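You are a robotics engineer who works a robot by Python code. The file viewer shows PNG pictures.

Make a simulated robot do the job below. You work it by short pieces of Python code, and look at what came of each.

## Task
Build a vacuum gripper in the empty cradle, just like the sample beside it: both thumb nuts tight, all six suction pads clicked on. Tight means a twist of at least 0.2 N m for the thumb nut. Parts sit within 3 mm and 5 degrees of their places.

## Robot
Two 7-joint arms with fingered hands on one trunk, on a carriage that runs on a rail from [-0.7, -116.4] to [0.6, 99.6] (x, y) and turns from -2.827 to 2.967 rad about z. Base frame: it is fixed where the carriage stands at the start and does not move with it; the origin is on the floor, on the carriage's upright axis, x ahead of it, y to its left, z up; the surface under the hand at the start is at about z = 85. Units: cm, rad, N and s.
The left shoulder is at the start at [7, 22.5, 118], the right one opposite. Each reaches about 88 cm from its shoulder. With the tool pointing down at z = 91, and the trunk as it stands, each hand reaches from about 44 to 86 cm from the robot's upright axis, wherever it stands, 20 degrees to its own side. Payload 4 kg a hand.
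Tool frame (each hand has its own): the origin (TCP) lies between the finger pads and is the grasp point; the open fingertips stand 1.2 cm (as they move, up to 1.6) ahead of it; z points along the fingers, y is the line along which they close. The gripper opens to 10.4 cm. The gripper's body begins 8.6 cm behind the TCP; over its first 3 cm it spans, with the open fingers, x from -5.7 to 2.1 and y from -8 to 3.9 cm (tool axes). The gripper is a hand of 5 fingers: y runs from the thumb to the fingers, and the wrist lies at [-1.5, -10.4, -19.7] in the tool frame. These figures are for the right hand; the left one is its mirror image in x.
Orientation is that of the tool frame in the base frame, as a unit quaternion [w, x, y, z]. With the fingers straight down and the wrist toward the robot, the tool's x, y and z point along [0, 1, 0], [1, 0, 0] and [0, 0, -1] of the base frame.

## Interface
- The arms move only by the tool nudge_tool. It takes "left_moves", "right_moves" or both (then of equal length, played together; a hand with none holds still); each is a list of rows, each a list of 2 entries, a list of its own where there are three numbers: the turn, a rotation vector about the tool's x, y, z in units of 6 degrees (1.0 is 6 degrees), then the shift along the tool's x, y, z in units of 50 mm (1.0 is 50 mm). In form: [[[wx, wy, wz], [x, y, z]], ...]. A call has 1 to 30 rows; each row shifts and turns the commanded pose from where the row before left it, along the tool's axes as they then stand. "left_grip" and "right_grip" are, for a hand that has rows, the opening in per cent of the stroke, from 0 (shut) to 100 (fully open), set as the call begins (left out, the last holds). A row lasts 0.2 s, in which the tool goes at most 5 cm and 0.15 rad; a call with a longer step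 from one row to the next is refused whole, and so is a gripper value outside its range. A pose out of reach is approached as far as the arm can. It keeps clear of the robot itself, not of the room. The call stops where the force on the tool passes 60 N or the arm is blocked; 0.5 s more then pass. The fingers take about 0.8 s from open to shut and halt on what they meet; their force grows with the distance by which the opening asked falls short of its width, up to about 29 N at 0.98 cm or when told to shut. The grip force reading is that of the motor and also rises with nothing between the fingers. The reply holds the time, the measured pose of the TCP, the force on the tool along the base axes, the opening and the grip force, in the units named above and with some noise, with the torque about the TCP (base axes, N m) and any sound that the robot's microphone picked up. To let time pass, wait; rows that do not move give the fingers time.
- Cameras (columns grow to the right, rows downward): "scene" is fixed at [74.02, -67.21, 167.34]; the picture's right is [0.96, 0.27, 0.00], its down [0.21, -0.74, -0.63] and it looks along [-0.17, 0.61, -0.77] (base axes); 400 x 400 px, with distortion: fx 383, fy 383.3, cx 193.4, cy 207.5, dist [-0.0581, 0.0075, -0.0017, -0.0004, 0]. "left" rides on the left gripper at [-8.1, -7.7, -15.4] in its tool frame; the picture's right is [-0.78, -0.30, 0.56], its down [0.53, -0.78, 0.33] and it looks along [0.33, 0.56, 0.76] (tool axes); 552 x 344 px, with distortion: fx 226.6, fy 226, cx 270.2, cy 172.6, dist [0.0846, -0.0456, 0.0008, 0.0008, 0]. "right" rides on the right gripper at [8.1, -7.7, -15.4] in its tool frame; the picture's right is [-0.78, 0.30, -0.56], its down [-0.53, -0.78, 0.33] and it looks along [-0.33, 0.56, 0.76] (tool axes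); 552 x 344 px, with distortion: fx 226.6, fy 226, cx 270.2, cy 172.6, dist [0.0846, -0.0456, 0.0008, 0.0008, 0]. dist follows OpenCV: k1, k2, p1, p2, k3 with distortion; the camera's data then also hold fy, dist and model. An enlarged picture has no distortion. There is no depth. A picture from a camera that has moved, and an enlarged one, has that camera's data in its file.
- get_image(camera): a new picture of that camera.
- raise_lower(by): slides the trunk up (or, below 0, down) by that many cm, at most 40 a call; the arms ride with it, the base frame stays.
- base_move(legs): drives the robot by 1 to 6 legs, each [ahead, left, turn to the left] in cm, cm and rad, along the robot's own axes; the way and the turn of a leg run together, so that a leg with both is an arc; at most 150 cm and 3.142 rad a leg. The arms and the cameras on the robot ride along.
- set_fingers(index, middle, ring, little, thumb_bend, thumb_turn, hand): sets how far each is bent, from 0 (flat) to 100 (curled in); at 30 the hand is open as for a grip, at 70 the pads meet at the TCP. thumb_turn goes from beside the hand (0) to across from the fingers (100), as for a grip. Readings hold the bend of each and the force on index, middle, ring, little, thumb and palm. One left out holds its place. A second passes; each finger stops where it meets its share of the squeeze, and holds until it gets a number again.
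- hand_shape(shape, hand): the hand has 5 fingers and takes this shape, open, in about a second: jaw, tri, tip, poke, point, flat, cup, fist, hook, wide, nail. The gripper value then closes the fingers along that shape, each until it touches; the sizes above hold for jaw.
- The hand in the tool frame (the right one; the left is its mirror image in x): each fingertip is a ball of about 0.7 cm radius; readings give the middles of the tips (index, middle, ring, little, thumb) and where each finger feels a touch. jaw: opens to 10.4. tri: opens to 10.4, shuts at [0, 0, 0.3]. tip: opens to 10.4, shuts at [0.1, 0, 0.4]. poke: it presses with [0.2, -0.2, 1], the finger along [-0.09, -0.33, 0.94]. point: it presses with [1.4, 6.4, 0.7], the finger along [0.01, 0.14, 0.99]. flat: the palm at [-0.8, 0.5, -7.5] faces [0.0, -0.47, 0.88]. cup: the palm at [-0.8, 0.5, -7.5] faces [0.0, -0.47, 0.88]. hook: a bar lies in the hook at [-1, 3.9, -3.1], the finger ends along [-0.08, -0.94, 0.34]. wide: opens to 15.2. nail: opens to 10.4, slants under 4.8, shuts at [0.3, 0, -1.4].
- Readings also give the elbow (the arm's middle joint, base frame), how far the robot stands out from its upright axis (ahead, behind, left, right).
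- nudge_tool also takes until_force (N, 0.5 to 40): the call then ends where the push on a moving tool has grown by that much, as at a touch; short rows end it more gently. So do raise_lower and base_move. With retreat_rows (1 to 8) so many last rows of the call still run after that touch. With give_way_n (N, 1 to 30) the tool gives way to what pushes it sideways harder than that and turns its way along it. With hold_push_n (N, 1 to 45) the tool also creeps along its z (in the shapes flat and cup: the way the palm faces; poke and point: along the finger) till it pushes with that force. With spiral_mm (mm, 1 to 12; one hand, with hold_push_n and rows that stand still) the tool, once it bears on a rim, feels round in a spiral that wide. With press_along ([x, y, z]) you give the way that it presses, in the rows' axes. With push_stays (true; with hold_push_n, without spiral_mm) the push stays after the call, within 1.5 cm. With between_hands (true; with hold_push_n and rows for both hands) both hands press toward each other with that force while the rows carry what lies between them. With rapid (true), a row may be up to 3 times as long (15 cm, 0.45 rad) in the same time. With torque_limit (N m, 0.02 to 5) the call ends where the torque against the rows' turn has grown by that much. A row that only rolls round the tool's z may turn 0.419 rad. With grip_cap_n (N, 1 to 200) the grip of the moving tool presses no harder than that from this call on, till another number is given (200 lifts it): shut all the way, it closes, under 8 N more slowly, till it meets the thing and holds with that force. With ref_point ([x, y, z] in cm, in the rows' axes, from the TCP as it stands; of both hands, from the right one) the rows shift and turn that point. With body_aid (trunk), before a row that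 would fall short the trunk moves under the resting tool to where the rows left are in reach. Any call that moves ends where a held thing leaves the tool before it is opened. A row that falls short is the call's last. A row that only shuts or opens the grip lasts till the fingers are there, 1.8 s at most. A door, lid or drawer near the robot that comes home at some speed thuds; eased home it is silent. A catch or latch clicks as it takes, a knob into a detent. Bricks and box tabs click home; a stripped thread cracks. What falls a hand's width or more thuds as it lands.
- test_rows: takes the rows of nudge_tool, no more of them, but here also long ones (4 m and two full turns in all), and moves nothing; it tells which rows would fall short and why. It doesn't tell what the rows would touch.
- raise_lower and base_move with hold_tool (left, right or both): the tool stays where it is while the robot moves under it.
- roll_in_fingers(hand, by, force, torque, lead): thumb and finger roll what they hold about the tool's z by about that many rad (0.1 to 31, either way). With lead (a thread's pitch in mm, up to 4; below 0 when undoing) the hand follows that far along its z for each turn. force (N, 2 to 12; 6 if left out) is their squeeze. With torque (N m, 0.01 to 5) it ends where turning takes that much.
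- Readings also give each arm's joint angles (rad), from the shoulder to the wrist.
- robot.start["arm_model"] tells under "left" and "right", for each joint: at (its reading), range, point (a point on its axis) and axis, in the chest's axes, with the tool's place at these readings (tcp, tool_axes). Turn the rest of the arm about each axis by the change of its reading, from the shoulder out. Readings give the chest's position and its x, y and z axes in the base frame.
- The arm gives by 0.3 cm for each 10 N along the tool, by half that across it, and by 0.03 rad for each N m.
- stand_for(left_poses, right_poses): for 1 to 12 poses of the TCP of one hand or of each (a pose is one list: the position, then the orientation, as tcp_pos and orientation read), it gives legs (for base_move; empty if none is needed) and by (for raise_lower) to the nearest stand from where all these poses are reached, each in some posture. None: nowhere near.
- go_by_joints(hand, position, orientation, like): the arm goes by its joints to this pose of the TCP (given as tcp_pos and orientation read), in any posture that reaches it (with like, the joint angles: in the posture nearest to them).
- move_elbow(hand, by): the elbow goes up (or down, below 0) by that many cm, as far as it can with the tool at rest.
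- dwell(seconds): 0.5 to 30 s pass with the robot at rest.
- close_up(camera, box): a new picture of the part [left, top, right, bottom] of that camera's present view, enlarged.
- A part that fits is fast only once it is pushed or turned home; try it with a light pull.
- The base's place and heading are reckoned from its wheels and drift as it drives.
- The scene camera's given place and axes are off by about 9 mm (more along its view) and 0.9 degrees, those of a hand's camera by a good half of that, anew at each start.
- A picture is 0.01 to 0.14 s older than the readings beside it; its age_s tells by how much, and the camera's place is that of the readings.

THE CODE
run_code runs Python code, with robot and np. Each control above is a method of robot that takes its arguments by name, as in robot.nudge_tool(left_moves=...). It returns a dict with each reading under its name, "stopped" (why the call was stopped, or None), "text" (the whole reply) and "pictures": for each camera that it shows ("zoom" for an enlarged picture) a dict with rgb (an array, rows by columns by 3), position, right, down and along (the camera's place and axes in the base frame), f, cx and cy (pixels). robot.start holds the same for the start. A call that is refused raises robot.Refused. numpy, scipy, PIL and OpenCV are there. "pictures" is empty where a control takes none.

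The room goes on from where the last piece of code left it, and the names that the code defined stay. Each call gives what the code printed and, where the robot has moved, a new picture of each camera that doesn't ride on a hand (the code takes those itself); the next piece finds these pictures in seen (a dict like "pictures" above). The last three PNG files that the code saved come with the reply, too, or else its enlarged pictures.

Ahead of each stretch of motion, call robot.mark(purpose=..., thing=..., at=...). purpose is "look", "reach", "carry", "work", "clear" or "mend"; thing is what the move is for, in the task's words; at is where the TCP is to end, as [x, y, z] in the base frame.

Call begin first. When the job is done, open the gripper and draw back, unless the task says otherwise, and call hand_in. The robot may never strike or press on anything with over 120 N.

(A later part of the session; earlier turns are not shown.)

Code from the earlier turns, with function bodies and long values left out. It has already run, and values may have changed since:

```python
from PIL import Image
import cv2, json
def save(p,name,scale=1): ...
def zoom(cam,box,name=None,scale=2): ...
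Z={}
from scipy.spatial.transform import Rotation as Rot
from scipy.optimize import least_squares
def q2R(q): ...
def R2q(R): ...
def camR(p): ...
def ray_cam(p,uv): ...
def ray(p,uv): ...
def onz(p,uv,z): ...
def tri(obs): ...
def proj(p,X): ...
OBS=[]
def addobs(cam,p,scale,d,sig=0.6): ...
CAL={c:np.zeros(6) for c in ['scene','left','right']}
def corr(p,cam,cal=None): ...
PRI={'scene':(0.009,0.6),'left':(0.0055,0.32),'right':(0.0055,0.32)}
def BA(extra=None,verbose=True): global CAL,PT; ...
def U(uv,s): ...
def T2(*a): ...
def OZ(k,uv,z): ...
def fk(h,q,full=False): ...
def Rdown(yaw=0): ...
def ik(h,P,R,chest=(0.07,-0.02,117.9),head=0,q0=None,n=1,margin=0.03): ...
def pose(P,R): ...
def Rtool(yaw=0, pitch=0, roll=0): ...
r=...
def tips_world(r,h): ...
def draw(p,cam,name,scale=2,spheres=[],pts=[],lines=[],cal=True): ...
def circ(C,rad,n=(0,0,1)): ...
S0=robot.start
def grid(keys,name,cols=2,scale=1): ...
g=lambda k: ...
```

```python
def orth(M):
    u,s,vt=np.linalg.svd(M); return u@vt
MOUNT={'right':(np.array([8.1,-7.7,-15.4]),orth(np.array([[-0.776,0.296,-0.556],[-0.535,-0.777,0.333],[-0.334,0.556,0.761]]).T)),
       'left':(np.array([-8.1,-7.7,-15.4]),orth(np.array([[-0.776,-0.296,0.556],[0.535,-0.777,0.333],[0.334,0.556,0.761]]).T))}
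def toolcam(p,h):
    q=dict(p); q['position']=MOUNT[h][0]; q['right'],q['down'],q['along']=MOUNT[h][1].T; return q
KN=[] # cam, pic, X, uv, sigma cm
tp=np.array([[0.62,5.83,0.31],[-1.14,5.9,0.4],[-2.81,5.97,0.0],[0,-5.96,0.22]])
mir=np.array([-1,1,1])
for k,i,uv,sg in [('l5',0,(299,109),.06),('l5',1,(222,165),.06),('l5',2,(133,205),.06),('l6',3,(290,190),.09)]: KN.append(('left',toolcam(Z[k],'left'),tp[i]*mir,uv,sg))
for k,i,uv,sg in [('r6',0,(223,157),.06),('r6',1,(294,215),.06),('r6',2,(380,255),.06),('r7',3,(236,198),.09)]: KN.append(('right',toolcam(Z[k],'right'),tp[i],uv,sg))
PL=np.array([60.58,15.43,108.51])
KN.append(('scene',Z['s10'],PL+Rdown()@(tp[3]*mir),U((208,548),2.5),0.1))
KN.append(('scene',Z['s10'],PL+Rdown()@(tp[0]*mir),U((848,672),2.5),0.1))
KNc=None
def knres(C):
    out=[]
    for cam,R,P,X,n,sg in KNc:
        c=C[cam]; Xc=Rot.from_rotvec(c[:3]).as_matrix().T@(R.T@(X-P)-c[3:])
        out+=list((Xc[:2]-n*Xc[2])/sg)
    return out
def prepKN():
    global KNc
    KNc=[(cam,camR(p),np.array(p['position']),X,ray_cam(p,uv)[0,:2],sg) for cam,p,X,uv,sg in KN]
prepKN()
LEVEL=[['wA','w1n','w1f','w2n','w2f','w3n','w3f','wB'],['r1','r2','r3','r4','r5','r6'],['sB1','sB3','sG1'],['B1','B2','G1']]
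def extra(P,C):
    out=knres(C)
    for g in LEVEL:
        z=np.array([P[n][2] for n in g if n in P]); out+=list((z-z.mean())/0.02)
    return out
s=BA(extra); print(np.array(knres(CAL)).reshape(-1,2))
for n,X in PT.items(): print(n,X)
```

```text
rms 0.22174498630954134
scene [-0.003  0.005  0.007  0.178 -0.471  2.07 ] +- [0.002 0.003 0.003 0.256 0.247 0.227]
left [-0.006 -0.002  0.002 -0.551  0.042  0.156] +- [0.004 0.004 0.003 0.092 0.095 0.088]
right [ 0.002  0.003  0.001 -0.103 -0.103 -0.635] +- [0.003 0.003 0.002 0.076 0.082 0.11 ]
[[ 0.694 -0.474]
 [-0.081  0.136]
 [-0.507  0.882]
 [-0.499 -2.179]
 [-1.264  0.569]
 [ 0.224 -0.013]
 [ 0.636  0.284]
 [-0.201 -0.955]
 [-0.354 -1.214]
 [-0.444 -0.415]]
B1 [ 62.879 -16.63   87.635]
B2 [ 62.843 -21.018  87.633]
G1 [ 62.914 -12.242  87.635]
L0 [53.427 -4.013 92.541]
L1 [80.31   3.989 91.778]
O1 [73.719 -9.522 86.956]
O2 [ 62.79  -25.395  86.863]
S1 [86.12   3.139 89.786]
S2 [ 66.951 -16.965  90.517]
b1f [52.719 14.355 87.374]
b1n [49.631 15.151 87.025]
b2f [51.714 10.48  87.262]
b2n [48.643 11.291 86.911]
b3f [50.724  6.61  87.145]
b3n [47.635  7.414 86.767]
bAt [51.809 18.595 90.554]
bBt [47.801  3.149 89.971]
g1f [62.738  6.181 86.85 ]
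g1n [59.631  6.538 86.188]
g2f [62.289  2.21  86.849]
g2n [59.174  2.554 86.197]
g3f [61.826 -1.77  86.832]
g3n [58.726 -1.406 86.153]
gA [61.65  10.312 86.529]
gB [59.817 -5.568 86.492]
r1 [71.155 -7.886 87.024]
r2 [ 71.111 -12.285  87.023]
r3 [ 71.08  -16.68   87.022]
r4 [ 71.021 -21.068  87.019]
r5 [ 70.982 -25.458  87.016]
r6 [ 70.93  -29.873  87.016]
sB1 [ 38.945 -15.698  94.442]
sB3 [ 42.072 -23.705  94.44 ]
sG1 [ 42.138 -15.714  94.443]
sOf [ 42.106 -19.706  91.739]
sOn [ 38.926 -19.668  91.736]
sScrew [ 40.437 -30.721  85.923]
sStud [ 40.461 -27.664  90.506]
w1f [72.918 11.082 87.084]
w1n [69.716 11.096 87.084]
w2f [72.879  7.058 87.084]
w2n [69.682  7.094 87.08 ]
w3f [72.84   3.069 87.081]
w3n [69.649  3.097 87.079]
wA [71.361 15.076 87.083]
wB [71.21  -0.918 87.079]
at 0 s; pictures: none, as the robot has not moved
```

```python
HM={'1n':(-1.6,4,0),'1f':(1.6,4,0),'2n':(-1.6,0,0),'2f':(1.6,0,0),'3n':(-1.6,-4,0),'3f':(1.6,-4,0),'A':(0,8,0),'B':(0,-8,0)}
def rigid(A,B):
    A=np.array(A,float);B=np.array(B,float);a=A.mean(0);b=B.mean(0)
    u,s,vt=np.linalg.svd((B-b).T@(A-a)); R=u@np.diag([1,1,np.linalg.det(u@vt)])@vt
    t=b-R@a; return R,t,np.abs(A@R.T+t-B).max()
def platepose(pre):
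    ks=[k for k in HM if pre+k in PT]; return rigid([HM[k] for k in ks],[PT[pre+k] for k in ks])
for pre in 'bgw':
    R,t,e=platepose(pre); print(pre,t,Rot.from_matrix(R).as_euler('ZYX',degrees=True),e)
Rb,tb,_=platepose('b')
print('studs',Rb.T@(PT['bAt']-tb),Rb.T@(PT['bBt']-tb))
for a in [(('s2',(733,227)),('l2',(90,545))),(('s2',(919,277)),('l2',(37,325))),(('s2',(537,772)),('l2',(877,250))),(('s2',(542,817)),('l2',(848,241)))]: print(Rb.T@(T2(*a)[0]-tb))
print('mat corner',T2(('s3',(944,96)),('l1',(33,550))),T2(('s4',(815,875)),('r4',(824,201))))
print('washer',T2(('s6',(188,523)),('r4',(925,308))))
print('sample cradle corner',T2(('s1',(459,953)),('r1',(1008,464))))
for uv in [(290,173),(541,217)]: print(uv,OZ('s2',uv,85.6))
print(OZ('s2',(404,205),85.92))
for uv in [(162,878),(459,953)]: print(uv,OZ('s1',uv,85.6))
print('tray',OZ('s9',(57,620),85.0),OZ('s9',(1000,790),85.0), OZ('s9',(40,622),85))

CMD={}
def upd(r):
    global LAST
    LAST=r
    for h in ['left','right']:
        if h+'_tcp_pos' in r: CUR[h]=(np.array(r[h+'_tcp_pos'],float),q2R(r[h+'_orientation']))
CUR={}; upd(robot.start)
def path(start,wps,vmax=4.0,wmax=0.13,blend=2.0,ease=True,nmin=1):
    """poses, one per row, through waypoints with rounded corners and eased ends"""
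    Ps=[start[0]]+[np.array(w[0],float) for w in wps]; Rs=[start[1]]+[w[1] for w in wps]
    seg=[max(np.linalg.norm(Ps[i+1]-Ps[i]),np.linalg.norm(Rot.from_matrix(Rs[i].T@Rs[i+1]).as_rotvec())*vmax/wmax,1e-4) for i in range(len(wps))]
    cum=np.r_[0,np.cumsum(seg)]; L=cum[-1]
    def raw(s):
        s=min(max(s,0),L); i=min(np.searchsorted(cum,s,side='right')-1,len(seg)-1); u=(s-cum[i])/seg[i]
        return Ps[i]+u*(Ps[i+1]-Ps[i]), Rs[i]@Rot.from_rotvec(u*Rot.from_matrix(Rs[i].T@Rs[i+1]).as_rotvec()).as_matrix()
    def at(s):
        for i in range(1,len(seg)):
            b=min(blend,seg[i-1]/2,seg[i]/2)
            if abs(s-cum[i])<b:
                u=(s-cum[i]+b)/(2*b); A=raw(cum[i]-b)[0];C=raw(cum[i]+b)[0]
                return (1-u)**2*A+2*u*(1-u)*Ps[i]+u*u*C, raw(s)[1]
        return raw(s)
    n=nmin
    while True:
        w=np.ones(n)
        if ease and n>=3: w[0]=w[-1]=0.45
        if ease and n>=6: w[0]=w[-1]=0.3; w[1]=w[-2]=0.7
        if L*w.max()/w.sum()<=vmax+1e-9: break
        n+=1
    return [at(s) for s in L*np.cumsum(w)/w.sum()]
def torows(start,poses):
    rows=[];P,R=start
    for P2,R2 in poses:
        rows.append([[float(v) for v in Rot.from_matrix(R.T@R2).as_rotvec()/np.radians(6)],[float(v) for v in R.T@(P2-P)/5]]); P,R=P2,R2
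    return rows
def ypr(R): return Rot.from_matrix(R@Rdown().T).as_euler('ZYX',degrees=True)
def show(r,h):
    print(h,'t',r.get('time_s'),'stop',r['stopped'],'pos',r[h+'_tcp_pos'],'ypr',ypr(q2R(r[h+'_orientation'])).round(1),'F',r[h+'_wrist_force'],'T',r[h+'_ft_torque'],'w',r[h+'_width'],'gf',r[h+'_gripper_force'],'ff',r[h+'_finger forces'])
def test(h,wps,start=None,**k):
    st=start or CUR[h]; rows=torows(st,path(st,wps,**k))
    return robot.test_rows(**{h+'_moves':rows})['text']
def move(h,wps,grip=None,vmax=4.0,wmax=0.13,blend=2.0,ease=True,nmin=1,hold=0,start=None,**kw):
    st=start or CMD.get(h) or CUR[h]; ps=path(st,wps,vmax,wmax,blend,ease,nmin); rows=torows(st,ps)+[[[0,0,0],[0,0,0]]]*hold
    assert len(rows)<=30,len(rows)
    a={h+'_moves':rows}
    if grip is not None: a[h+'_grip']=grip
    r=robot.nudge_tool(**a,**kw); upd(r); show(r,h)
    print('   rows',len(rows),'err',(CUR[h][0]-ps[-1][0]).round(2),np.degrees(Rot.from_matrix(CUR[h][1]@ps[-1][1].T).as_rotvec()).round(2))
    CMD[h]=None if (r['stopped'] or kw.get('hold_push_n') or kw.get('give_way_n')) else ps[-1]
    return r
Rg=Rb@Rdown(); Pg=tb+Rb@np.array([0,0,0.0])
print(Pg,ypr(Rg))
print(test('left',[(Pg+Rb@[0,0,7],Rg),(Pg,Rg),(Pg+[0,0,4],Rg),((40.6,9.3,90),Rdown()),((40.6,9.3,87),Rdown())]))
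```

```text
b [50.178 10.883 87.081] [-14.645  -6.435   1.753] 0.012601469195971049
g [60.731  2.381 86.511] [ -6.586 -11.984   0.155] 0.018255881406389562
w [71.282  7.082 87.082] [-0.53  -0.037  0.018] 0.014936938178351511
studs [0.02  7.977 3.25 ] [-0.018 -7.991  3.156]
[-2.766  9.464 -0.007]
[2.861 9.374 0.19 ]
[ 2.798 -9.476  0.032]
[ 2.748 -9.471 -1.574]
mat corner (array([75.24 , 21.995, 85.701]), [0.07, 0.07]) (array([ 74.831, -32.779,  85.578]), [0.02, 0.02])
washer (array([ 73.271, -39.013,  85.171]), [0.0, 0.0])
sample cradle corner (array([ 44.036, -31.402,  85.521]), [0.03, 0.03])
(290, 173) [37.33  21.293 85.6  ]
(541, 217) [44.391 21.368 85.6  ]
[40.835 20.522 85.92 ]
(162, 878) [ 36.963 -31.462  85.6  ]
(459, 953) [ 44.088 -31.426  85.6  ]
tray [31.357 24.374 85.   ] [62.821 24.394 85.   ] [30.854 24.133 85.   ]
[50.178 10.883 87.081] [-14.645  -6.435   1.753]
every row is in reach
left fingertips at the last pose, as now bent (base frame): [[46.5, 8.7, 86.7], [46.6, 10.4, 86.6], [46.7, 12.1, 87.0], [46.4, 13.6, 88.9], [34.8, 9.3, 86.8]]
at 0 s; pictures: scene
```

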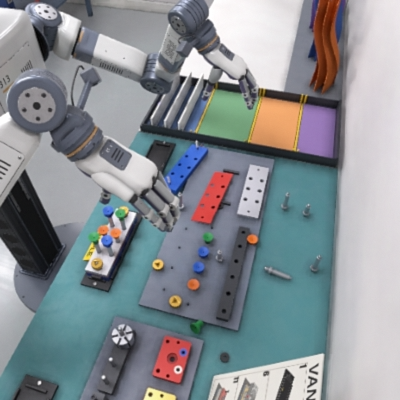

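```python
robot.mark(purpose="reach",thing="blue base of the vacuum gripper",at=[float(v) for v in Pg])
r=robot.hand_shape(shape='tri',hand='left'); upd(r); print(r['text'])
r=move('left',[(Pg+Rb@[0,0,9],Rg),(Pg+Rb@[0,0,5],Rg)],grip=70)
print(r['left_fingertips'],r['pictures'].keys())
p=robot.get_image(camera='left')['pictures']['left']; save(p,'a.png',2); Z['l7']=p
print(p['position'],CUR['left'][0]+CUR['left'][1]@MOUNT['left'][0],CMD['left'][0]+CMD['left'][1]@MOUNT['left'][0])
```

```text
time_s: 0.9
left_tcp_pos: [60.46, 15.44, 108.56]
left_orientation: [0.0, 0.707, 0.707, 0.0]
left_wrist_force: [0.2, -0.3, 0.2]
left_ft_torque: [0.0, -0.02, -0.02]
left_width: 10.22
left_gripper_force: 0.1
left_shape: tri
left_bend: [31.0, 30.0, 92.0, 92.0, 30.0, 97.0]
left_finger forces: [0.0, 0.0, 0.0, 0.0, 0.0, 0.1]
left_fingertips: [[-0.87, 5.81, 0.3], [0.94, 5.87, 0.37], [2.49, -0.73, -5.02], [3.66, -1.01, -5.66], [0.0, -5.95, 0.28]]
left_joint angles: [1.042, 0.281, -0.435, 1.782, 0.45, -2.007, 0.524]
left_elbow: [36.27, 31.03, 102.84]
right_tcp_pos: [54.9, -29.97, 118.24]
right_orientation: [-0.001, 0.707, 0.707, 0.0]
right_wrist_force: [0.1, 0.2, -0.1]
right_ft_torque: [-0.05, 0.0, -0.01]
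right_width: 10.38
right_gripper_force: 0.0
right_shape: jaw
right_bend: [30.0, 30.0, 30.0, 30.0, 30.0, 97.0]
right_finger forces: [0.0, 0.0, 0.0, 0.0, 0.1, 0.1]
right_fingertips: [[0.64, 5.81, 0.3], [-1.22, 5.89, 0.36], [-2.82, 5.9, 0.02], [-4.33, 5.77, -1.85], [0.03, -5.95, 0.15]]
right_joint angles: [1.471, 0.955, -0.785, 1.833, -1.934, 1.799, -2.47]
right_elbow: [27.63, -49.22, 117.3]
trunk travel left (down, up): [-67.5, 26.5]
robot x, y, heading: [0.21, -0.03, -0.003]
stands out: [68.1, 22.8, 121.6, 138.5]
chest position: [0.07, -0.02, 117.89]
chest axes: [[1.0, 0.0, 0.0], [0.0, 1.0, 0.0], [0.0, 0.0, 1.0]]
left t 3.0 stop None pos [49.61, 11.06, 91.98] ypr [-14.5  -6.4   1.9] F [-0.4, 0.8, -0.6] T [-0.02, 0.01, -0.01] w 7.43 gf 0.0 ff [0.1, 0.0, 0.0, 0.0, 0.0, 0.1]
   rows 8 err [ 0.01  0.18 -0.07] [0.13 0.02 0.15]
[[-0.95, 4.4, 0.4], [0.92, 4.26, 0.36], [2.37, -0.66, -5.52], [3.72, -0.8, -6.18], [-0.03, -4.39, 0.32]] dict_keys([])
[ 38.31   5.09 106.23] [ 38.42    5.072 106.157] [ 38.386   4.952 106.234]
at 3 s; pictures: scene, a.png
```

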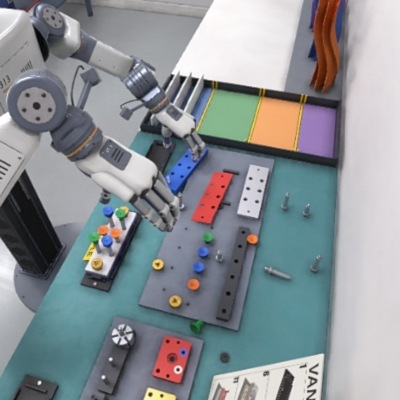

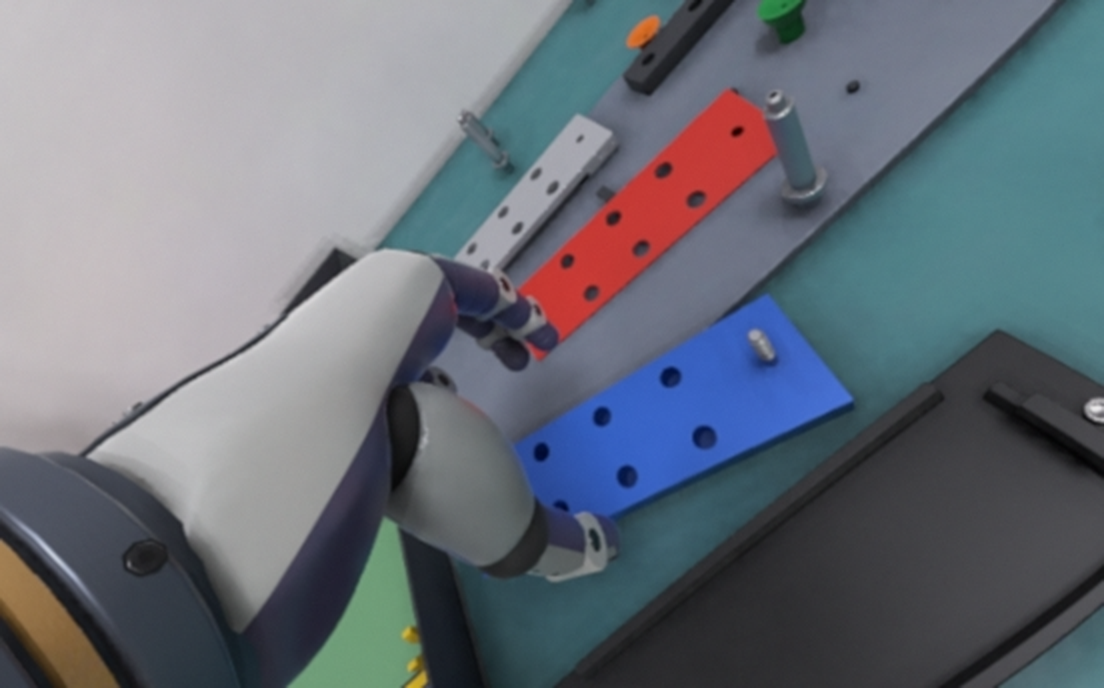

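```python
Z['l8']=zoom('left',[250,135,440,270],'a.png',2)
Z['l9']=zoom('left',[420,150,552,270],'b.png',2)
Z['l10']=zoom('left',[260,15,440,165],'c.png',2)
Z['l11']=zoom('left',[270,170,552,344])
```

```text
at 3 s; pictures: a.png, b.png, c.png
```

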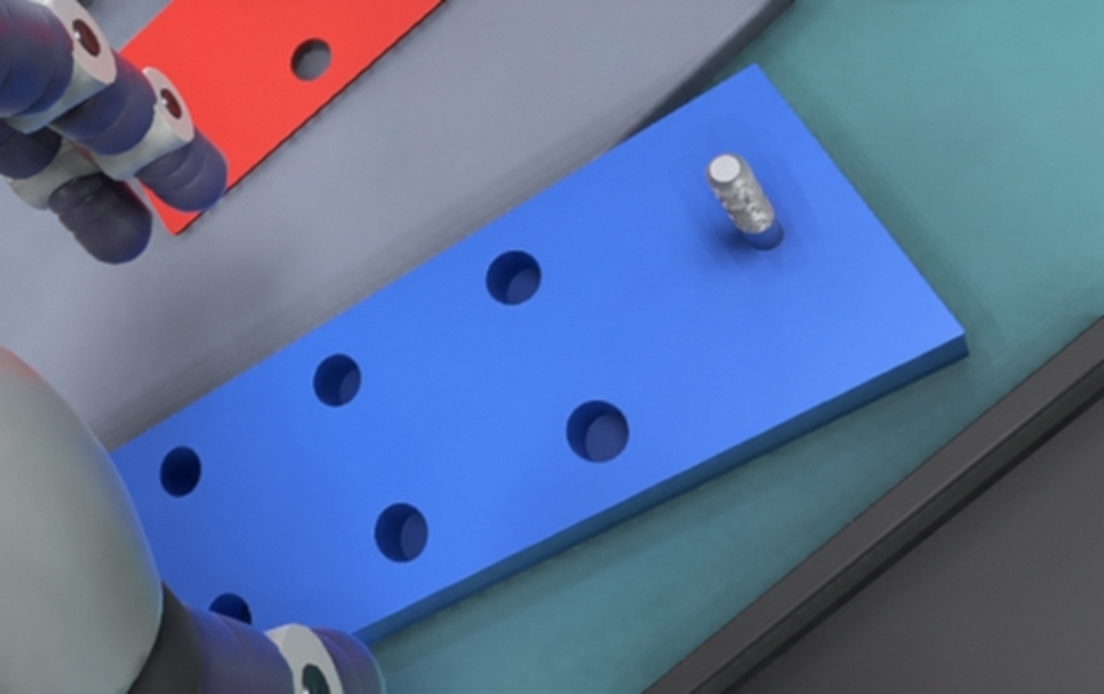

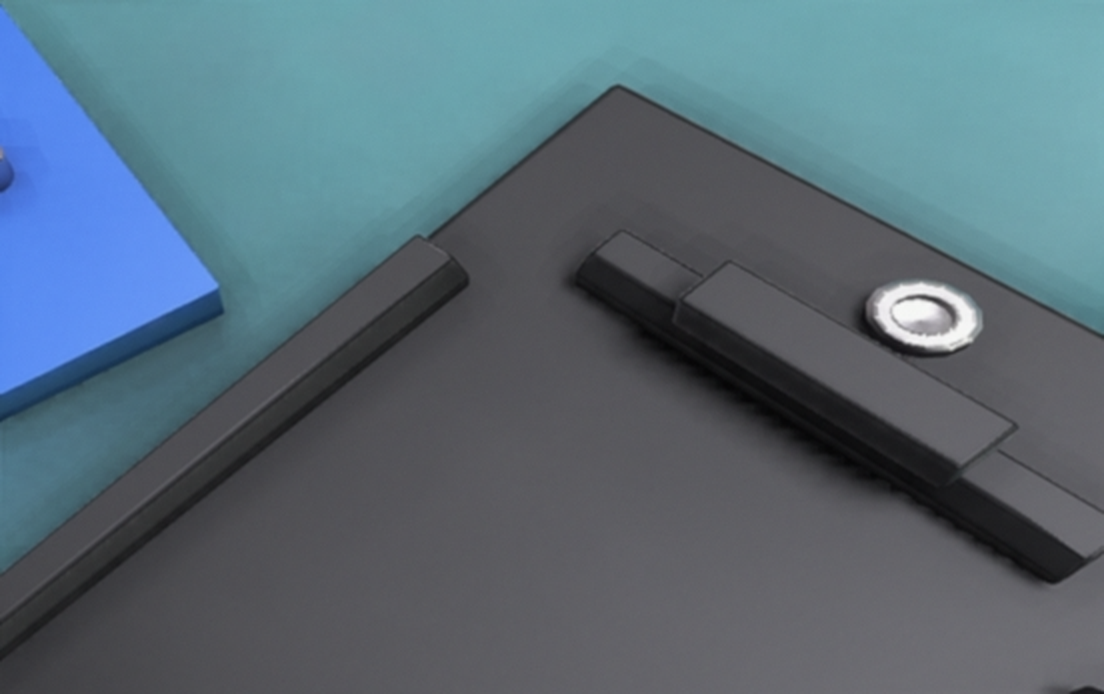

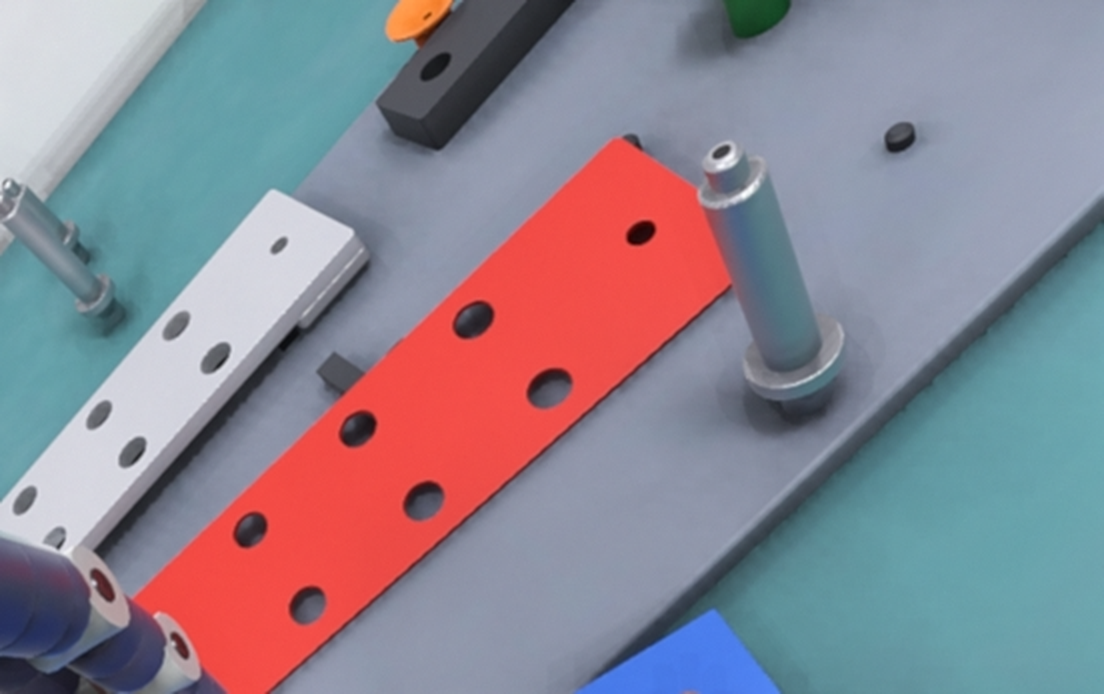

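```python
addobs('left',Z['l8'],2,dict(b1f=(180,471),b2f=(337,380),b2n=(401,532),b3f=(513,277),b3n=(597,431),bBt=(725,168),g1n=(310,59)))
addobs('left',Z['l10'],2,dict(gB=(641,232),g3f=(473,319),g3n=(549,388),g2f=(358,428),g2n=(423,500),g1f=(250,529),g1n=(308,605),L0=(722,151),wB=(279,245),w3f=(176,325),w3n=(215,357),w2f=(99,414),w2n=(132,452),w1f=(25,500),r1=(435,67)))
from scipy.sparse import lil_matrix
VIEW={}
def vkey(p): return tuple(np.round(np.r_[p['position'],p['along']],3))
EPOCH={}   # vkey -> epoch ; hand views of epoch 0 get a planar offset once the carriage has turned
DIST=[('w1n','w3n',8),('w1f','w3f',8),('wA','wB',16),('gA','gB',16),('g1f','g3f',8),('b1f','b3f',8)]
def BA(verbose=True,sp=0.06,sr=0.0012):
    global CAL,PT,VIEW,EOFF
    prepKN()
    names=sorted({o[2] for o in OBS}); names=[n for n in names if len({vkey(o[1]) for o in OBS if o[2]==n})>=2]
    ob=[o for o in OBS if o[2] in names]
    X0=np.array([tri([(corr(o[1],o[0]),o[3]) for o in ob if o[2]==n])[0] for n in names])
    cams=['scene','left','right']; views=sorted({vkey(o[1]) for o in ob})
    ci=np.array([cams.index(o[0]) for o in ob]); pi=np.array([names.index(o[2]) for o in ob]); vi=np.array([views.index(vkey(o[1])) for o in ob])
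    vsc=np.array([0.01 if any(o[0]=='scene' and vkey(o[1])==v for o in ob) else 1 for v in views])
    old=np.array([EPOCH.get(vkey(o[1]),1)==0 for o in ob])
    Rg=np.array([camR(o[1]) for o in ob]); Pg=np.array([o[1]['position'] for o in ob])
    nn=np.array([ray_cam(o[1],o[3])[0,:2] for o in ob]); w=np.array([o[1]['f']/o[4] for o in ob]); nv=len(views)
    def f(x):
        C=x[:18].reshape(3,6); E=x[18:21]; V=x[21:21+6*nv].reshape(nv,6); X=x[21+6*nv:].reshape(-1,3)
        Vs=V*np.r_[[sr]*3,[sp]*3]*vsc[:,None]
        Xw=X[pi].copy(); Xw[old]=Xw[old]@Rot.from_euler('z',E[2]).as_matrix().T+[E[0],E[1],0]
        dR=Rot.from_rotvec(C[ci,:3]+Vs[vi,:3]).as_matrix()
        Xc=np.einsum('nji,nj->ni',Rg,Xw-Pg)-C[ci,3:]-Vs[vi,3:]
        Xc=np.einsum('nji,nj->ni',dR,Xc)
        r=((Xc[:,:2]/Xc[:,2:]-nn)*w[:,None]).ravel()
        pr=np.concatenate([np.r_[C[i,:3]/PRI[c][0],C[i,3:]/PRI[c][1]] for i,c in enumerate(cams)])
        P=dict(zip(names,X))
        ex=extra(P,dict(zip(cams,C)))+[(np.linalg.norm(P[a]-P[b])-d)/0.03 for a,b,d in DIST if a in P and b in P]
        return np.r_[r,pr,ex,V.ravel(),E/[0.5,0.5,0.02]]
    s=least_squares(f,np.r_[np.concatenate([CAL[c] for c in cams]),np.zeros(3+6*nv),X0.ravel()],loss='soft_l1',f_scale=2,x_scale='jac')
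    CAL={c:s.x[6*i:6*i+6] for i,c in enumerate(cams)}; PT=dict(zip(names,s.x[21+6*nv:].reshape(-1,3))); EOFF=s.x[18:21]
    V=s.x[21:21+6*nv].reshape(nv,6); VIEW={v:V[i]*np.r_[[sr]*3,[sp]*3]*vsc[i] for i,v in enumerate(views)}
    r=s.fun[:2*len(ob)].reshape(-1,2); sd=np.sqrt(np.diag(np.linalg.inv(s.jac.T@s.jac)))
    if verbose:
        print('rms',r.std(),'views',V.std(), 'epoch',EOFF)
        for i,c in enumerate(cams): print(c,CAL[c].round(4),'+-',sd[6*i:6*i+6])
        for o,e in zip(ob,r):
            if np.linalg.norm(e)>3: print('big',o[0],o[2],e)
    return s
def corr(p,cam,cal=None):
    c=(cal or CAL)[cam]+VIEW.get(vkey(p),0); R=camR(p); q=dict(p)
    R2=R@Rot.from_rotvec(c[:3]).as_matrix()
    q['position']=np.array(p['position'])+R@c[3:]; q['right'],q['down'],q['along']=R2.T
    return q
PRI['scene']=(0.009,np.array([0.6,0.6,1.3]))
s=BA(); print(VIEW.values())
for pre in 'bgw':
    R,t,e=platepose(pre); print(pre,t,Rot.from_matrix(R).as_euler('ZYX',degrees=True),e)
Rb,tb,_=platepose('b')
print('mat corner',T2(('s3',(944,96)),('l1',(33,550))),T2(('s4',(815,875)),('r4',(824,201))))
print('sample cradle corner',T2(('s1',(459,953)),('r1',(1008,464))), PT['sScrew'])
print('base bottom corner',Rb@[-2.8,-9.5,-1.6]+tb)
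for z in [85.5,85.7]:
    print(z,'corner',OZ('l9',(618,85),z),'screw',OZ('l9',(924,314),z+0.4),'wall foot',OZ('l9',(468,281),z),OZ('l9',(0,657),z),'end foot',OZ('l9',(574,280),z),OZ('l9',(1055,583),z))
    print('   scene',OZ('s2',(290,173),z),OZ('s2',(541,217),z),OZ('s2',(404,205),z+0.4))
save(Z['l11'],'a.png',2)
```

```text
rms 0.22562743884777242 views 0.3092482344897644 epoch [-0.  0. -0.]
scene [-0.003  0.004  0.007  0.307 -0.504  2.019] +- [0.002 0.003 0.003 0.244 0.209 0.145]
left [-0.007 -0.003  0.002 -0.541  0.004  0.186] +- [0.003 0.003 0.002 0.065 0.074 0.083]
right [ 0.     0.003 -0.001 -0.114 -0.129 -0.646] +- [0.003 0.003 0.002 0.073 0.073 0.111]
dict_values([array([ 0.001, -0.   ,  0.   , -0.017, -0.039,  0.004]), array([ 0.   , -0.   , -0.   , -0.014, -0.017, -0.029]), array([-0.001,  0.   ,  0.   ,  0.009,  0.042, -0.025]), array([-0.,  0.,  0.,  0.,  0.,  0.])])
b [50.101 10.928 87.015] [-14.588  -6.388   1.708] 0.0083059370468348
g [60.674  2.423 86.438] [ -6.543 -12.046   0.099] 0.018092239305730118
w [71.236  7.136 86.989] [-0.496 -0.019  0.02 ] 0.011352911498695661
mat corner (array([75.193, 22.078, 85.591]), [0.06, 0.06]) (array([ 74.814, -32.776,  85.513]), [0.02, 0.02])
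sample cradle corner (array([ 43.975, -31.413,  85.491]), [0.03, 0.03]) [ 40.37  -30.733  85.897]
base bottom corner [45.231  2.433 84.833]
85.5 corner [44.128 -2.532 85.5  ] screw [40.561 -1.726 85.9  ] wall foot [43.511  0.421 85.5  ] [43.565  7.957 85.5  ] end foot [42.815 -0.265 85.5  ] [38.381 -0.226 85.5  ]
   scene [37.209 21.39  85.5  ] [44.287 21.459 85.5  ] [40.756 20.531 85.9  ]
85.7 corner [44.076 -2.455 85.7  ] screw [40.543 -1.656 86.1  ] wall foot [43.465  0.469 85.7  ] [43.519  7.933 85.7  ] end foot [42.776 -0.21  85.7  ] [38.384 -0.172 85.7  ]
   scene [37.3   21.175 85.7  ] [44.36  21.243 85.7  ] [40.838 20.316 86.1  ]
at 3 s; pictures: a.png
```

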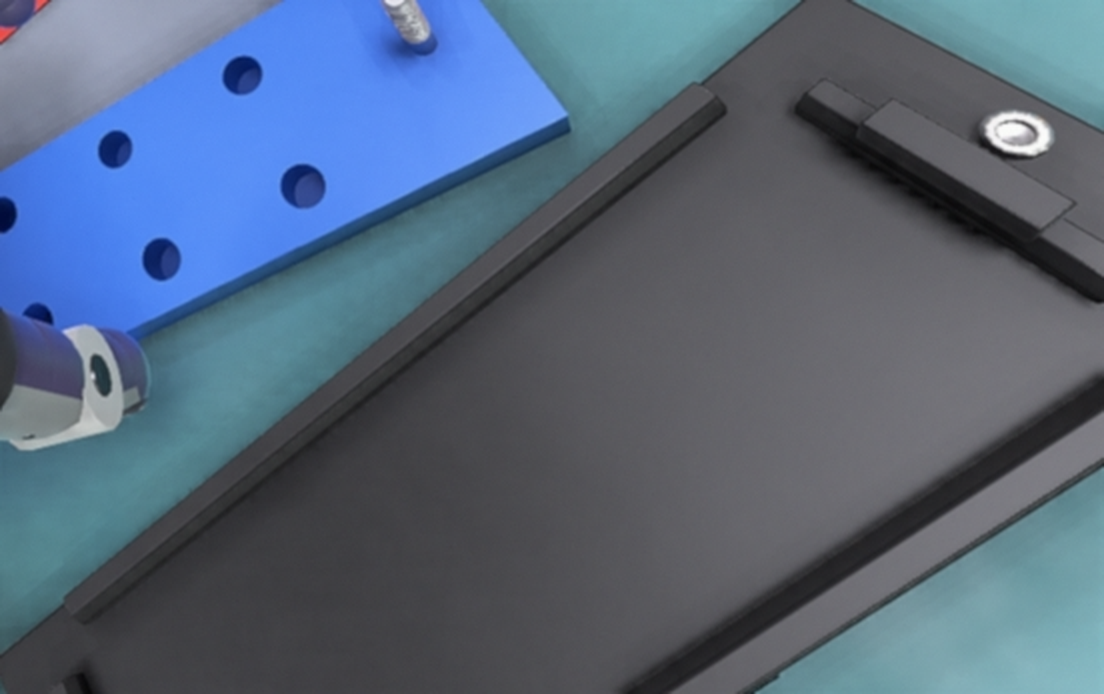

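```python
for z in [85.5,85.6,85.7]:
    a=OZ('l11',(726,108),z);b=OZ('l11',(87,623),z);c=OZ('l11',(1104,374),z);d=OZ('l11',(622,692),z)
    print(z,a,b,c,d,'endB',OZ('l11',(795,108),z),'endA',OZ('l11',(84,671),z),'corner',OZ('l11',(0,657),z))
Rg=Rb@Rdown(); Pg=tb.copy()
r=move('left',[(Pg,Rg)],vmax=1.6,start=CUR['left'])
r=move('left',[CMD['left']],grip=0,grip_cap_n=18,hold=2)
print(r['left_fingertips'])
```

```text
85.5 [43.559  0.374 85.5  ] [43.673 18.453 85.5  ] [37.747  0.609 85.5  ] [37.814  9.355 85.5  ] endB [42.837 -0.317 85.5  ] endA [42.946 19.055 85.5  ] corner [44.308 21.167 85.5  ]
85.6 [43.536  0.398 85.6  ] [43.649 18.391 85.6  ] [37.752  0.632 85.6  ] [37.818  9.337 85.6  ] endB [42.817 -0.289 85.6  ] endA [42.926 18.99  85.6  ] corner [44.281 21.093 85.6  ]
85.7 [43.513  0.422 85.7  ] [43.625 18.329 85.7  ] [37.756  0.655 85.7  ] [37.822  9.318 85.7  ] endB [42.797 -0.261 85.7  ] endA [42.906 18.926 85.7  ] corner [44.254 21.018 85.7  ]
left t 4.4 stop None pos [50.15, 10.75, 87.15] ypr [-14.8  -6.6   1.8] F [0.5, 0.1, 0.4] T [0.03, -0.01, 0.0] w 7.43 gf 0.1 ff [0.0, 0.1, 0.0, 0.0, 0.0, 0.0]
   rows 5 err [ 0.05 -0.18  0.13] [-0.   -0.18 -0.16]
left t 6.5 stop None pos [50.14, 10.74, 87.14] ypr [-14.9  -6.6   1.8] F [-0.5, -0.4, -0.1] T [-0.02, 0.03, -0.06] w 4.78 gf 18.1 ff [8.2, 9.1, 0.0, 0.0, 17.3, 0.0]
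   rows 3 err [ 0.04 -0.19  0.12] [ 0.01 -0.18 -0.32]
[[-0.9, 2.99, 0.34], [0.88, 3.04, 0.39], [2.37, -0.77, -6.21], [3.62, -0.67, -6.8], [0.01, -3.51, 0.33]]
at 7 s; pictures: scene
```

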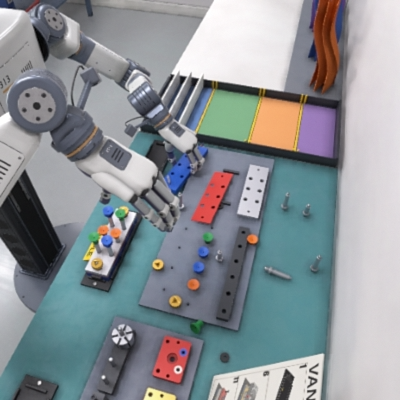

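```python
print(r['text'])
Z['l12']=zoom('left',[220,130,420,280]); Z['s11']=zoom('scene',[160,130,220,190])
draw(Z['l12'],'left','a.png',spheres=[(c,0.7) for c in tips_world(r,'left')],pts=[PT[k] for k in PT if k[0]=='b'])
draw(Z['s11'],'scene','b.png',2.5,spheres=[(c,0.7) for c in tips_world(r,'left')],pts=[PT[k] for k in PT if k[0]=='b'])
```

```text
time_s: 6.5
left_tcp_pos: [50.14, 10.74, 87.14]
left_orientation: [0.036, 0.791, 0.609, 0.047]
left_wrist_force: [-0.5, -0.4, -0.1]
left_mean force: [0.13, -0.02, 0.17]
left_ft_torque: [-0.02, 0.03, -0.06]
left_width: 4.78
left_gripper_force: 18.1
left_shape: tri
left_bend: [52.0, 52.0, 100.0, 100.0, 52.0, 100.0]
left_finger forces: [8.2, 9.1, 0.0, 0.0, 17.3, 0.0]
left_fingertips: [[-0.9, 2.99, 0.34], [0.88, 3.04, 0.39], [2.37, -0.77, -6.21], [3.62, -0.67, -6.8], [0.01, -3.51, 0.33]]
left_touch: [[-0.86, 2.61, 0.4], [0.97, 2.65, 0.45], -, -, [0.07, -3.03, 0.32]]
left_joint angles: [0.546, 0.607, -0.819, 2.169, 0.326, -1.449, 0.742]
left_elbow: [23.17, 40.69, 93.75]
right_tcp_pos: [54.92, -29.97, 118.23]
right_orientation: [-0.001, 0.707, 0.707, 0.0]
right_wrist_force: [0.4, 1.1, 0.0]
right_mean force: [0.25, -0.01, -0.04]
right_ft_torque: [0.04, -0.02, 0.0]
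right_width: 10.38
right_gripper_force: 0.1
right_shape: jaw
right_bend: [30.0, 30.0, 30.0, 30.0, 30.0, 97.0]
right_finger forces: [0.0, 0.0, 0.0, 0.0, 0.1, 0.1]
right_fingertips: [[0.64, 5.81, 0.3], [-1.22, 5.89, 0.36], [-2.82, 5.9, 0.02], [-4.33, 5.77, -1.85], [0.03, -5.95, 0.15]]
right_joint angles: [1.473, 0.953, -0.785, 1.831, -1.932, 1.799, -2.47]
right_elbow: [27.63, -49.22, 117.3]
left joints allow a turn about the tool's z of: [4.014, -0.873]
trunk travel left (down, up): [-67.5, 26.5]
robot x, y, heading: [0.21, -0.03, -0.003]
stands out: [62.5, 22.8, 121.6, 138.5]
chest position: [0.05, -0.16, 118.02]
chest axes: [[1.0, 0.0, -0.0001], [0.0, 1.0, 0.0], [0.0001, 0.0, 1.0]]
at 7 s; pictures: a.png, b.png
```

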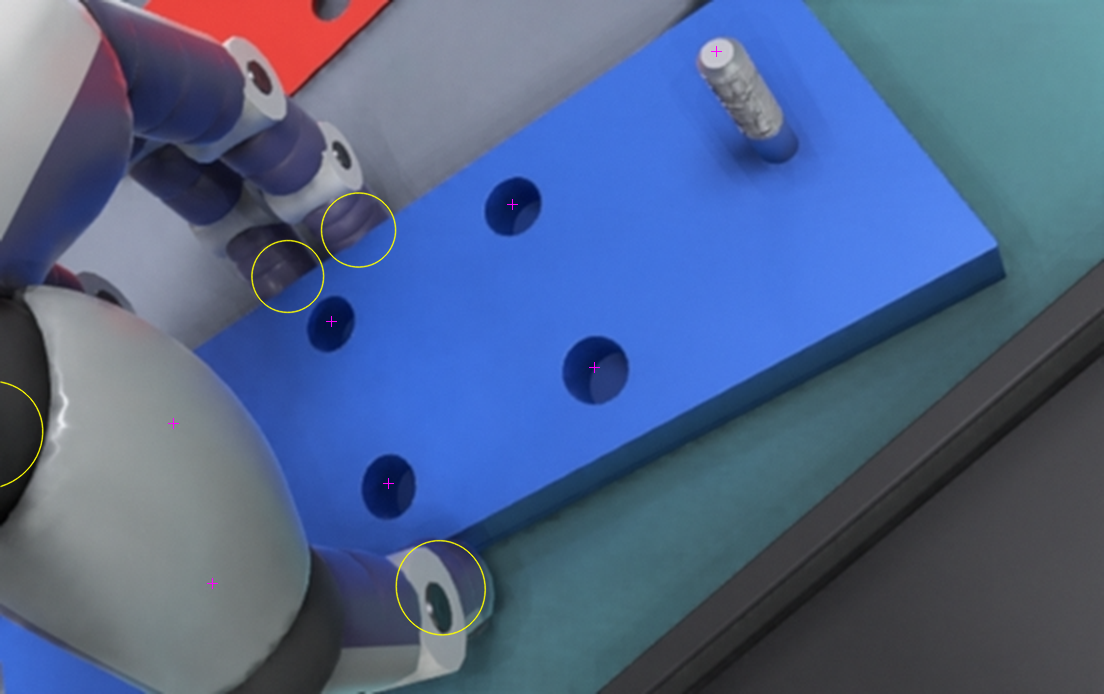

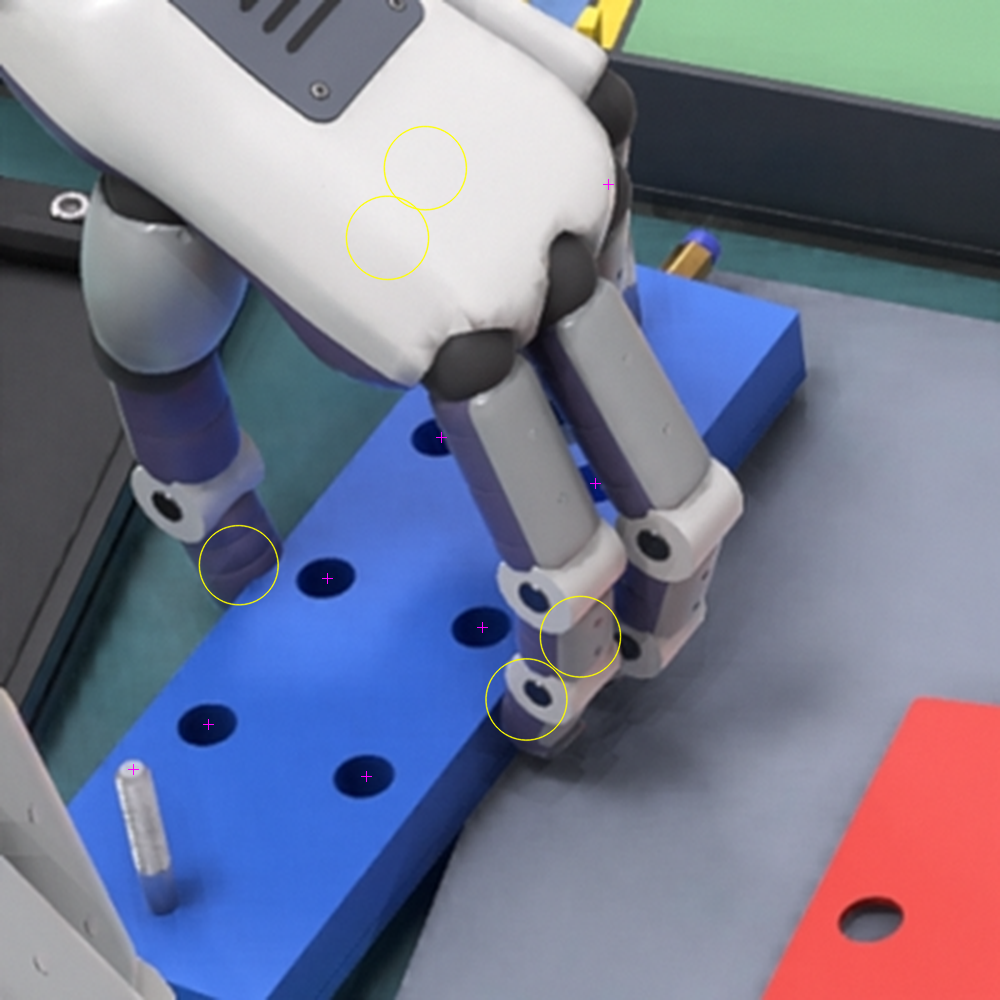

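```python
CR=np.array([40.70,9.36,85.55]); CYAW=-0.45
robot.mark(purpose="carry",thing="blue base into the empty cradle",at=[40.7,9.2,87.3])
Pc,Rc=CMD['left']
r=move('left',[(Pc+[-0.3,-0.2,3.6],Rc),((40.7,9.36,90.6),Rdown(CYAW)),((40.7,9.36,89.1),Rdown(CYAW))],vmax=2.5,wmax=0.08,hold=2)
print(r['left_elbow'],r['left_mean force'],r['left_touch'])
Z['l13']=zoom('left',[250,130,440,270],'a.png',2)
p=robot.get_image(camera='left')['pictures']['left']; save(p,'b.png',2)
Z['s12']=zoom('scene',[125,125,195,195],'c.png',2.5)
```

```text
left t 8.6 stop None pos [40.69, 9.41, 89.02] ypr [-0.4  0.1 -0.2] F [0.2, 0.3, -4.8] T [0.01, -0.03, 0.01] w 4.72 gf 17.5 ff [8.1, 9.1, 0.0, 0.0, 17.2, 0.0]
   rows 10 err [-0.01  0.05 -0.08] [-0.24  0.08  0.05]
[22.96, 37.54, 91.94] [0.12, -0.46, -4.74] [[-0.86, 2.55, 0.35], [0.95, 2.48, 0.41], None, None, [0.01, -2.98, 0.28]]
at 9 s; pictures: scene, a.png, b.png, c.png
```

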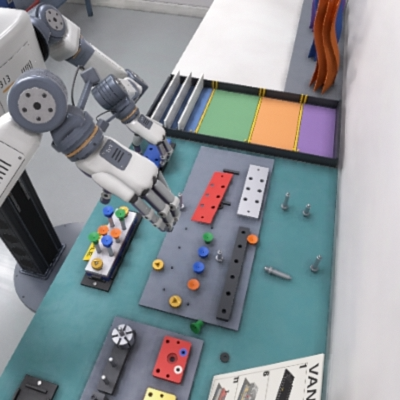

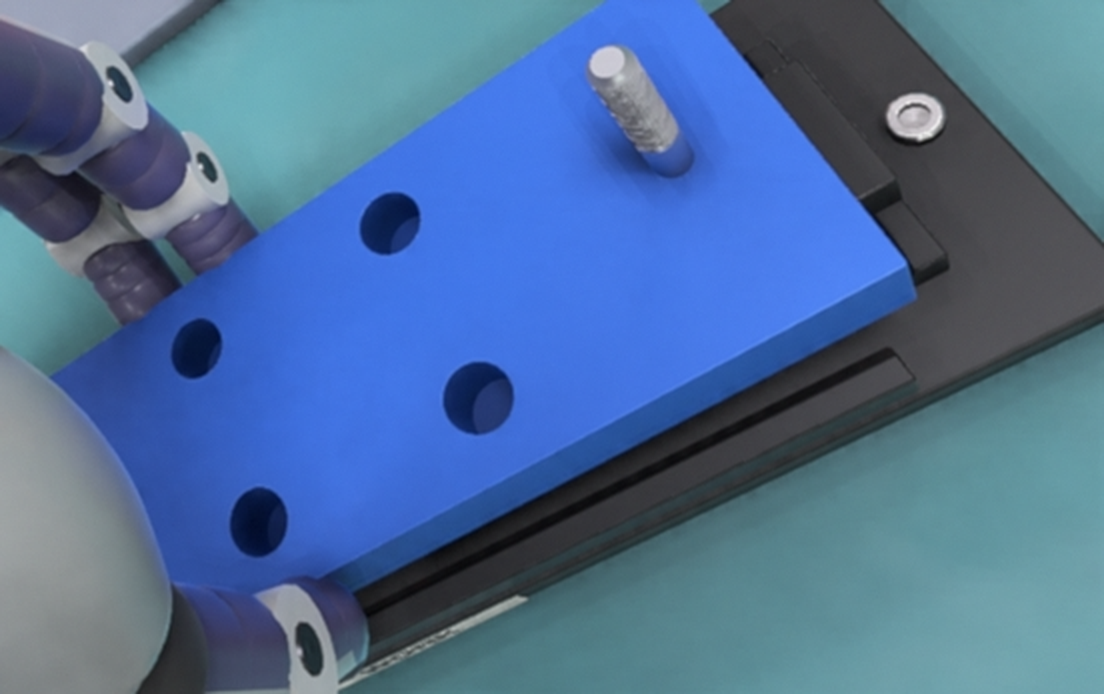

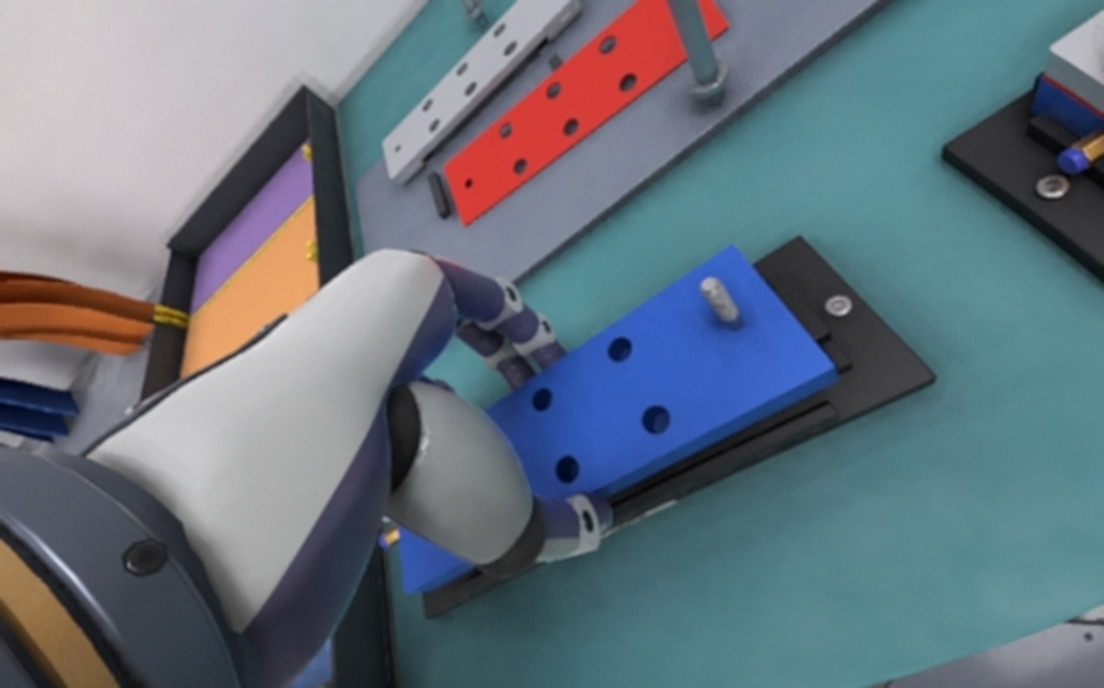

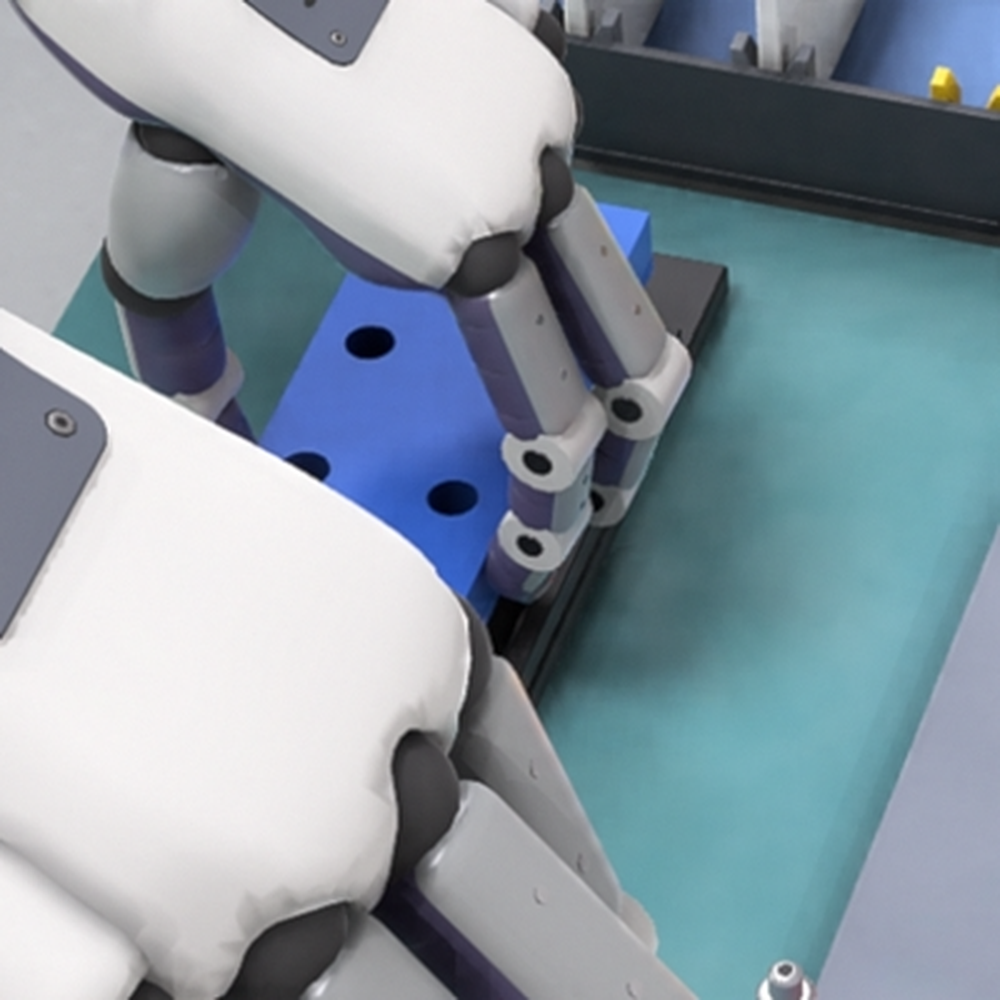

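```python
Z['l14']=p
def camof(k): return {'s':'scene','l':'left','r':'right'}[k[0]]
def fitpose(obs,R0,t0,prior=None,verbose=True):
    """obs: (key, displayed uv, model point[, scale]); prior: sigmas (rx,ry,rz,x,y,z)"""
    L=[]
    for o in obs:
        k,uv,X=o[:3]; sc=o[3] if len(o)>3 else (2.5 if k[0]=='s' else 2)
        L.append((corr(Z[k],camof(k)),np.array(U(uv,sc)),np.array(X,float)))
    def f(x):
        R=Rot.from_rotvec(x[:3]).as_matrix()@R0; t=t0+x[3:]
        r=np.concatenate([(proj(q,R@X+t)[0]-uv)/0.6 for q,uv,X in L])
        return np.r_[r,x/np.array(prior)] if prior is not None else r
    s=least_squares(f,np.zeros(6),x_scale=[.01]*3+[.1]*3); x=s.x
    R=Rot.from_rotvec(x[:3]).as_matrix()@R0; t=t0+x[3:]
    if verbose:
        sd=np.sqrt(np.diag(np.linalg.inv(s.jac.T@s.jac)))
        print('t',t,'ypr',Rot.from_matrix(R).as_euler('ZYX',degrees=True),'res px',np.abs(s.fun[:2*len(L)]*0.6).max().round(2),'sd',np.degrees(sd[:3]).round(2),sd[3:].round(3))
    return R,t
obs=[('l13',(196,348),HM['2f']),('l13',(258,521),HM['2n']),('l13',(390,223),HM['3f']),('l13',(478,398),HM['3n']),('l13',(607,62),(0,-8,3.2)),('l13',(907,262),(-2.8,-9.5,0)),('l13',(916,299),(-2.8,-9.5,-1.6)),('l14',(733,245),(2.8,-9.5,0)),('l14',(404,594),(-2.8,9.5,-1.6))]
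R1,t1=fitpose(obs,np.eye(3),np.array([40.6,9.4,88.9]))
obs+=[('s12',(370,342),HM['1n']),('s12',(453,497),HM['2f']),('s12',(650,211),(2.8,9.5,0))]
R1,t1=fitpose(obs,np.eye(3),np.array([40.6,9.4,88.9]))
print('screw',T2(('l13',(915,116)),('l9',(924,314))),OZ('l13',(915,116),85.9))
print('corner',T2(('l14',(801,237)),('l9',(618,85))),OZ('l14',(801,237),85.55),OZ('l14',(935,377),85.55),OZ('l14',(428,614),85.55))
```

```text
t [40.444  9.488 89.121] ypr [0.324 1.639 1.726] res px 9.19 sd [0.17 0.29 0.1 ] [0.013 0.006 0.024]
t [40.537  9.492 88.955] ypr [-0.277  1.921  0.808] res px 11.33 sd [0.14 0.27 0.08] [0.009 0.006 0.017]
screw (array([40.587, -1.835, 85.561]), [0.01, 0.01]) [40.449 -1.762 85.9  ]
corner (array([44.223, -2.665, 85.086]), [0.03, 0.03]) [43.943 -2.536 85.55 ] [36.912 -2.455 85.55 ] [37.298 21.2   85.55 ]
at 9 s; pictures: none, as the robot has not moved
```

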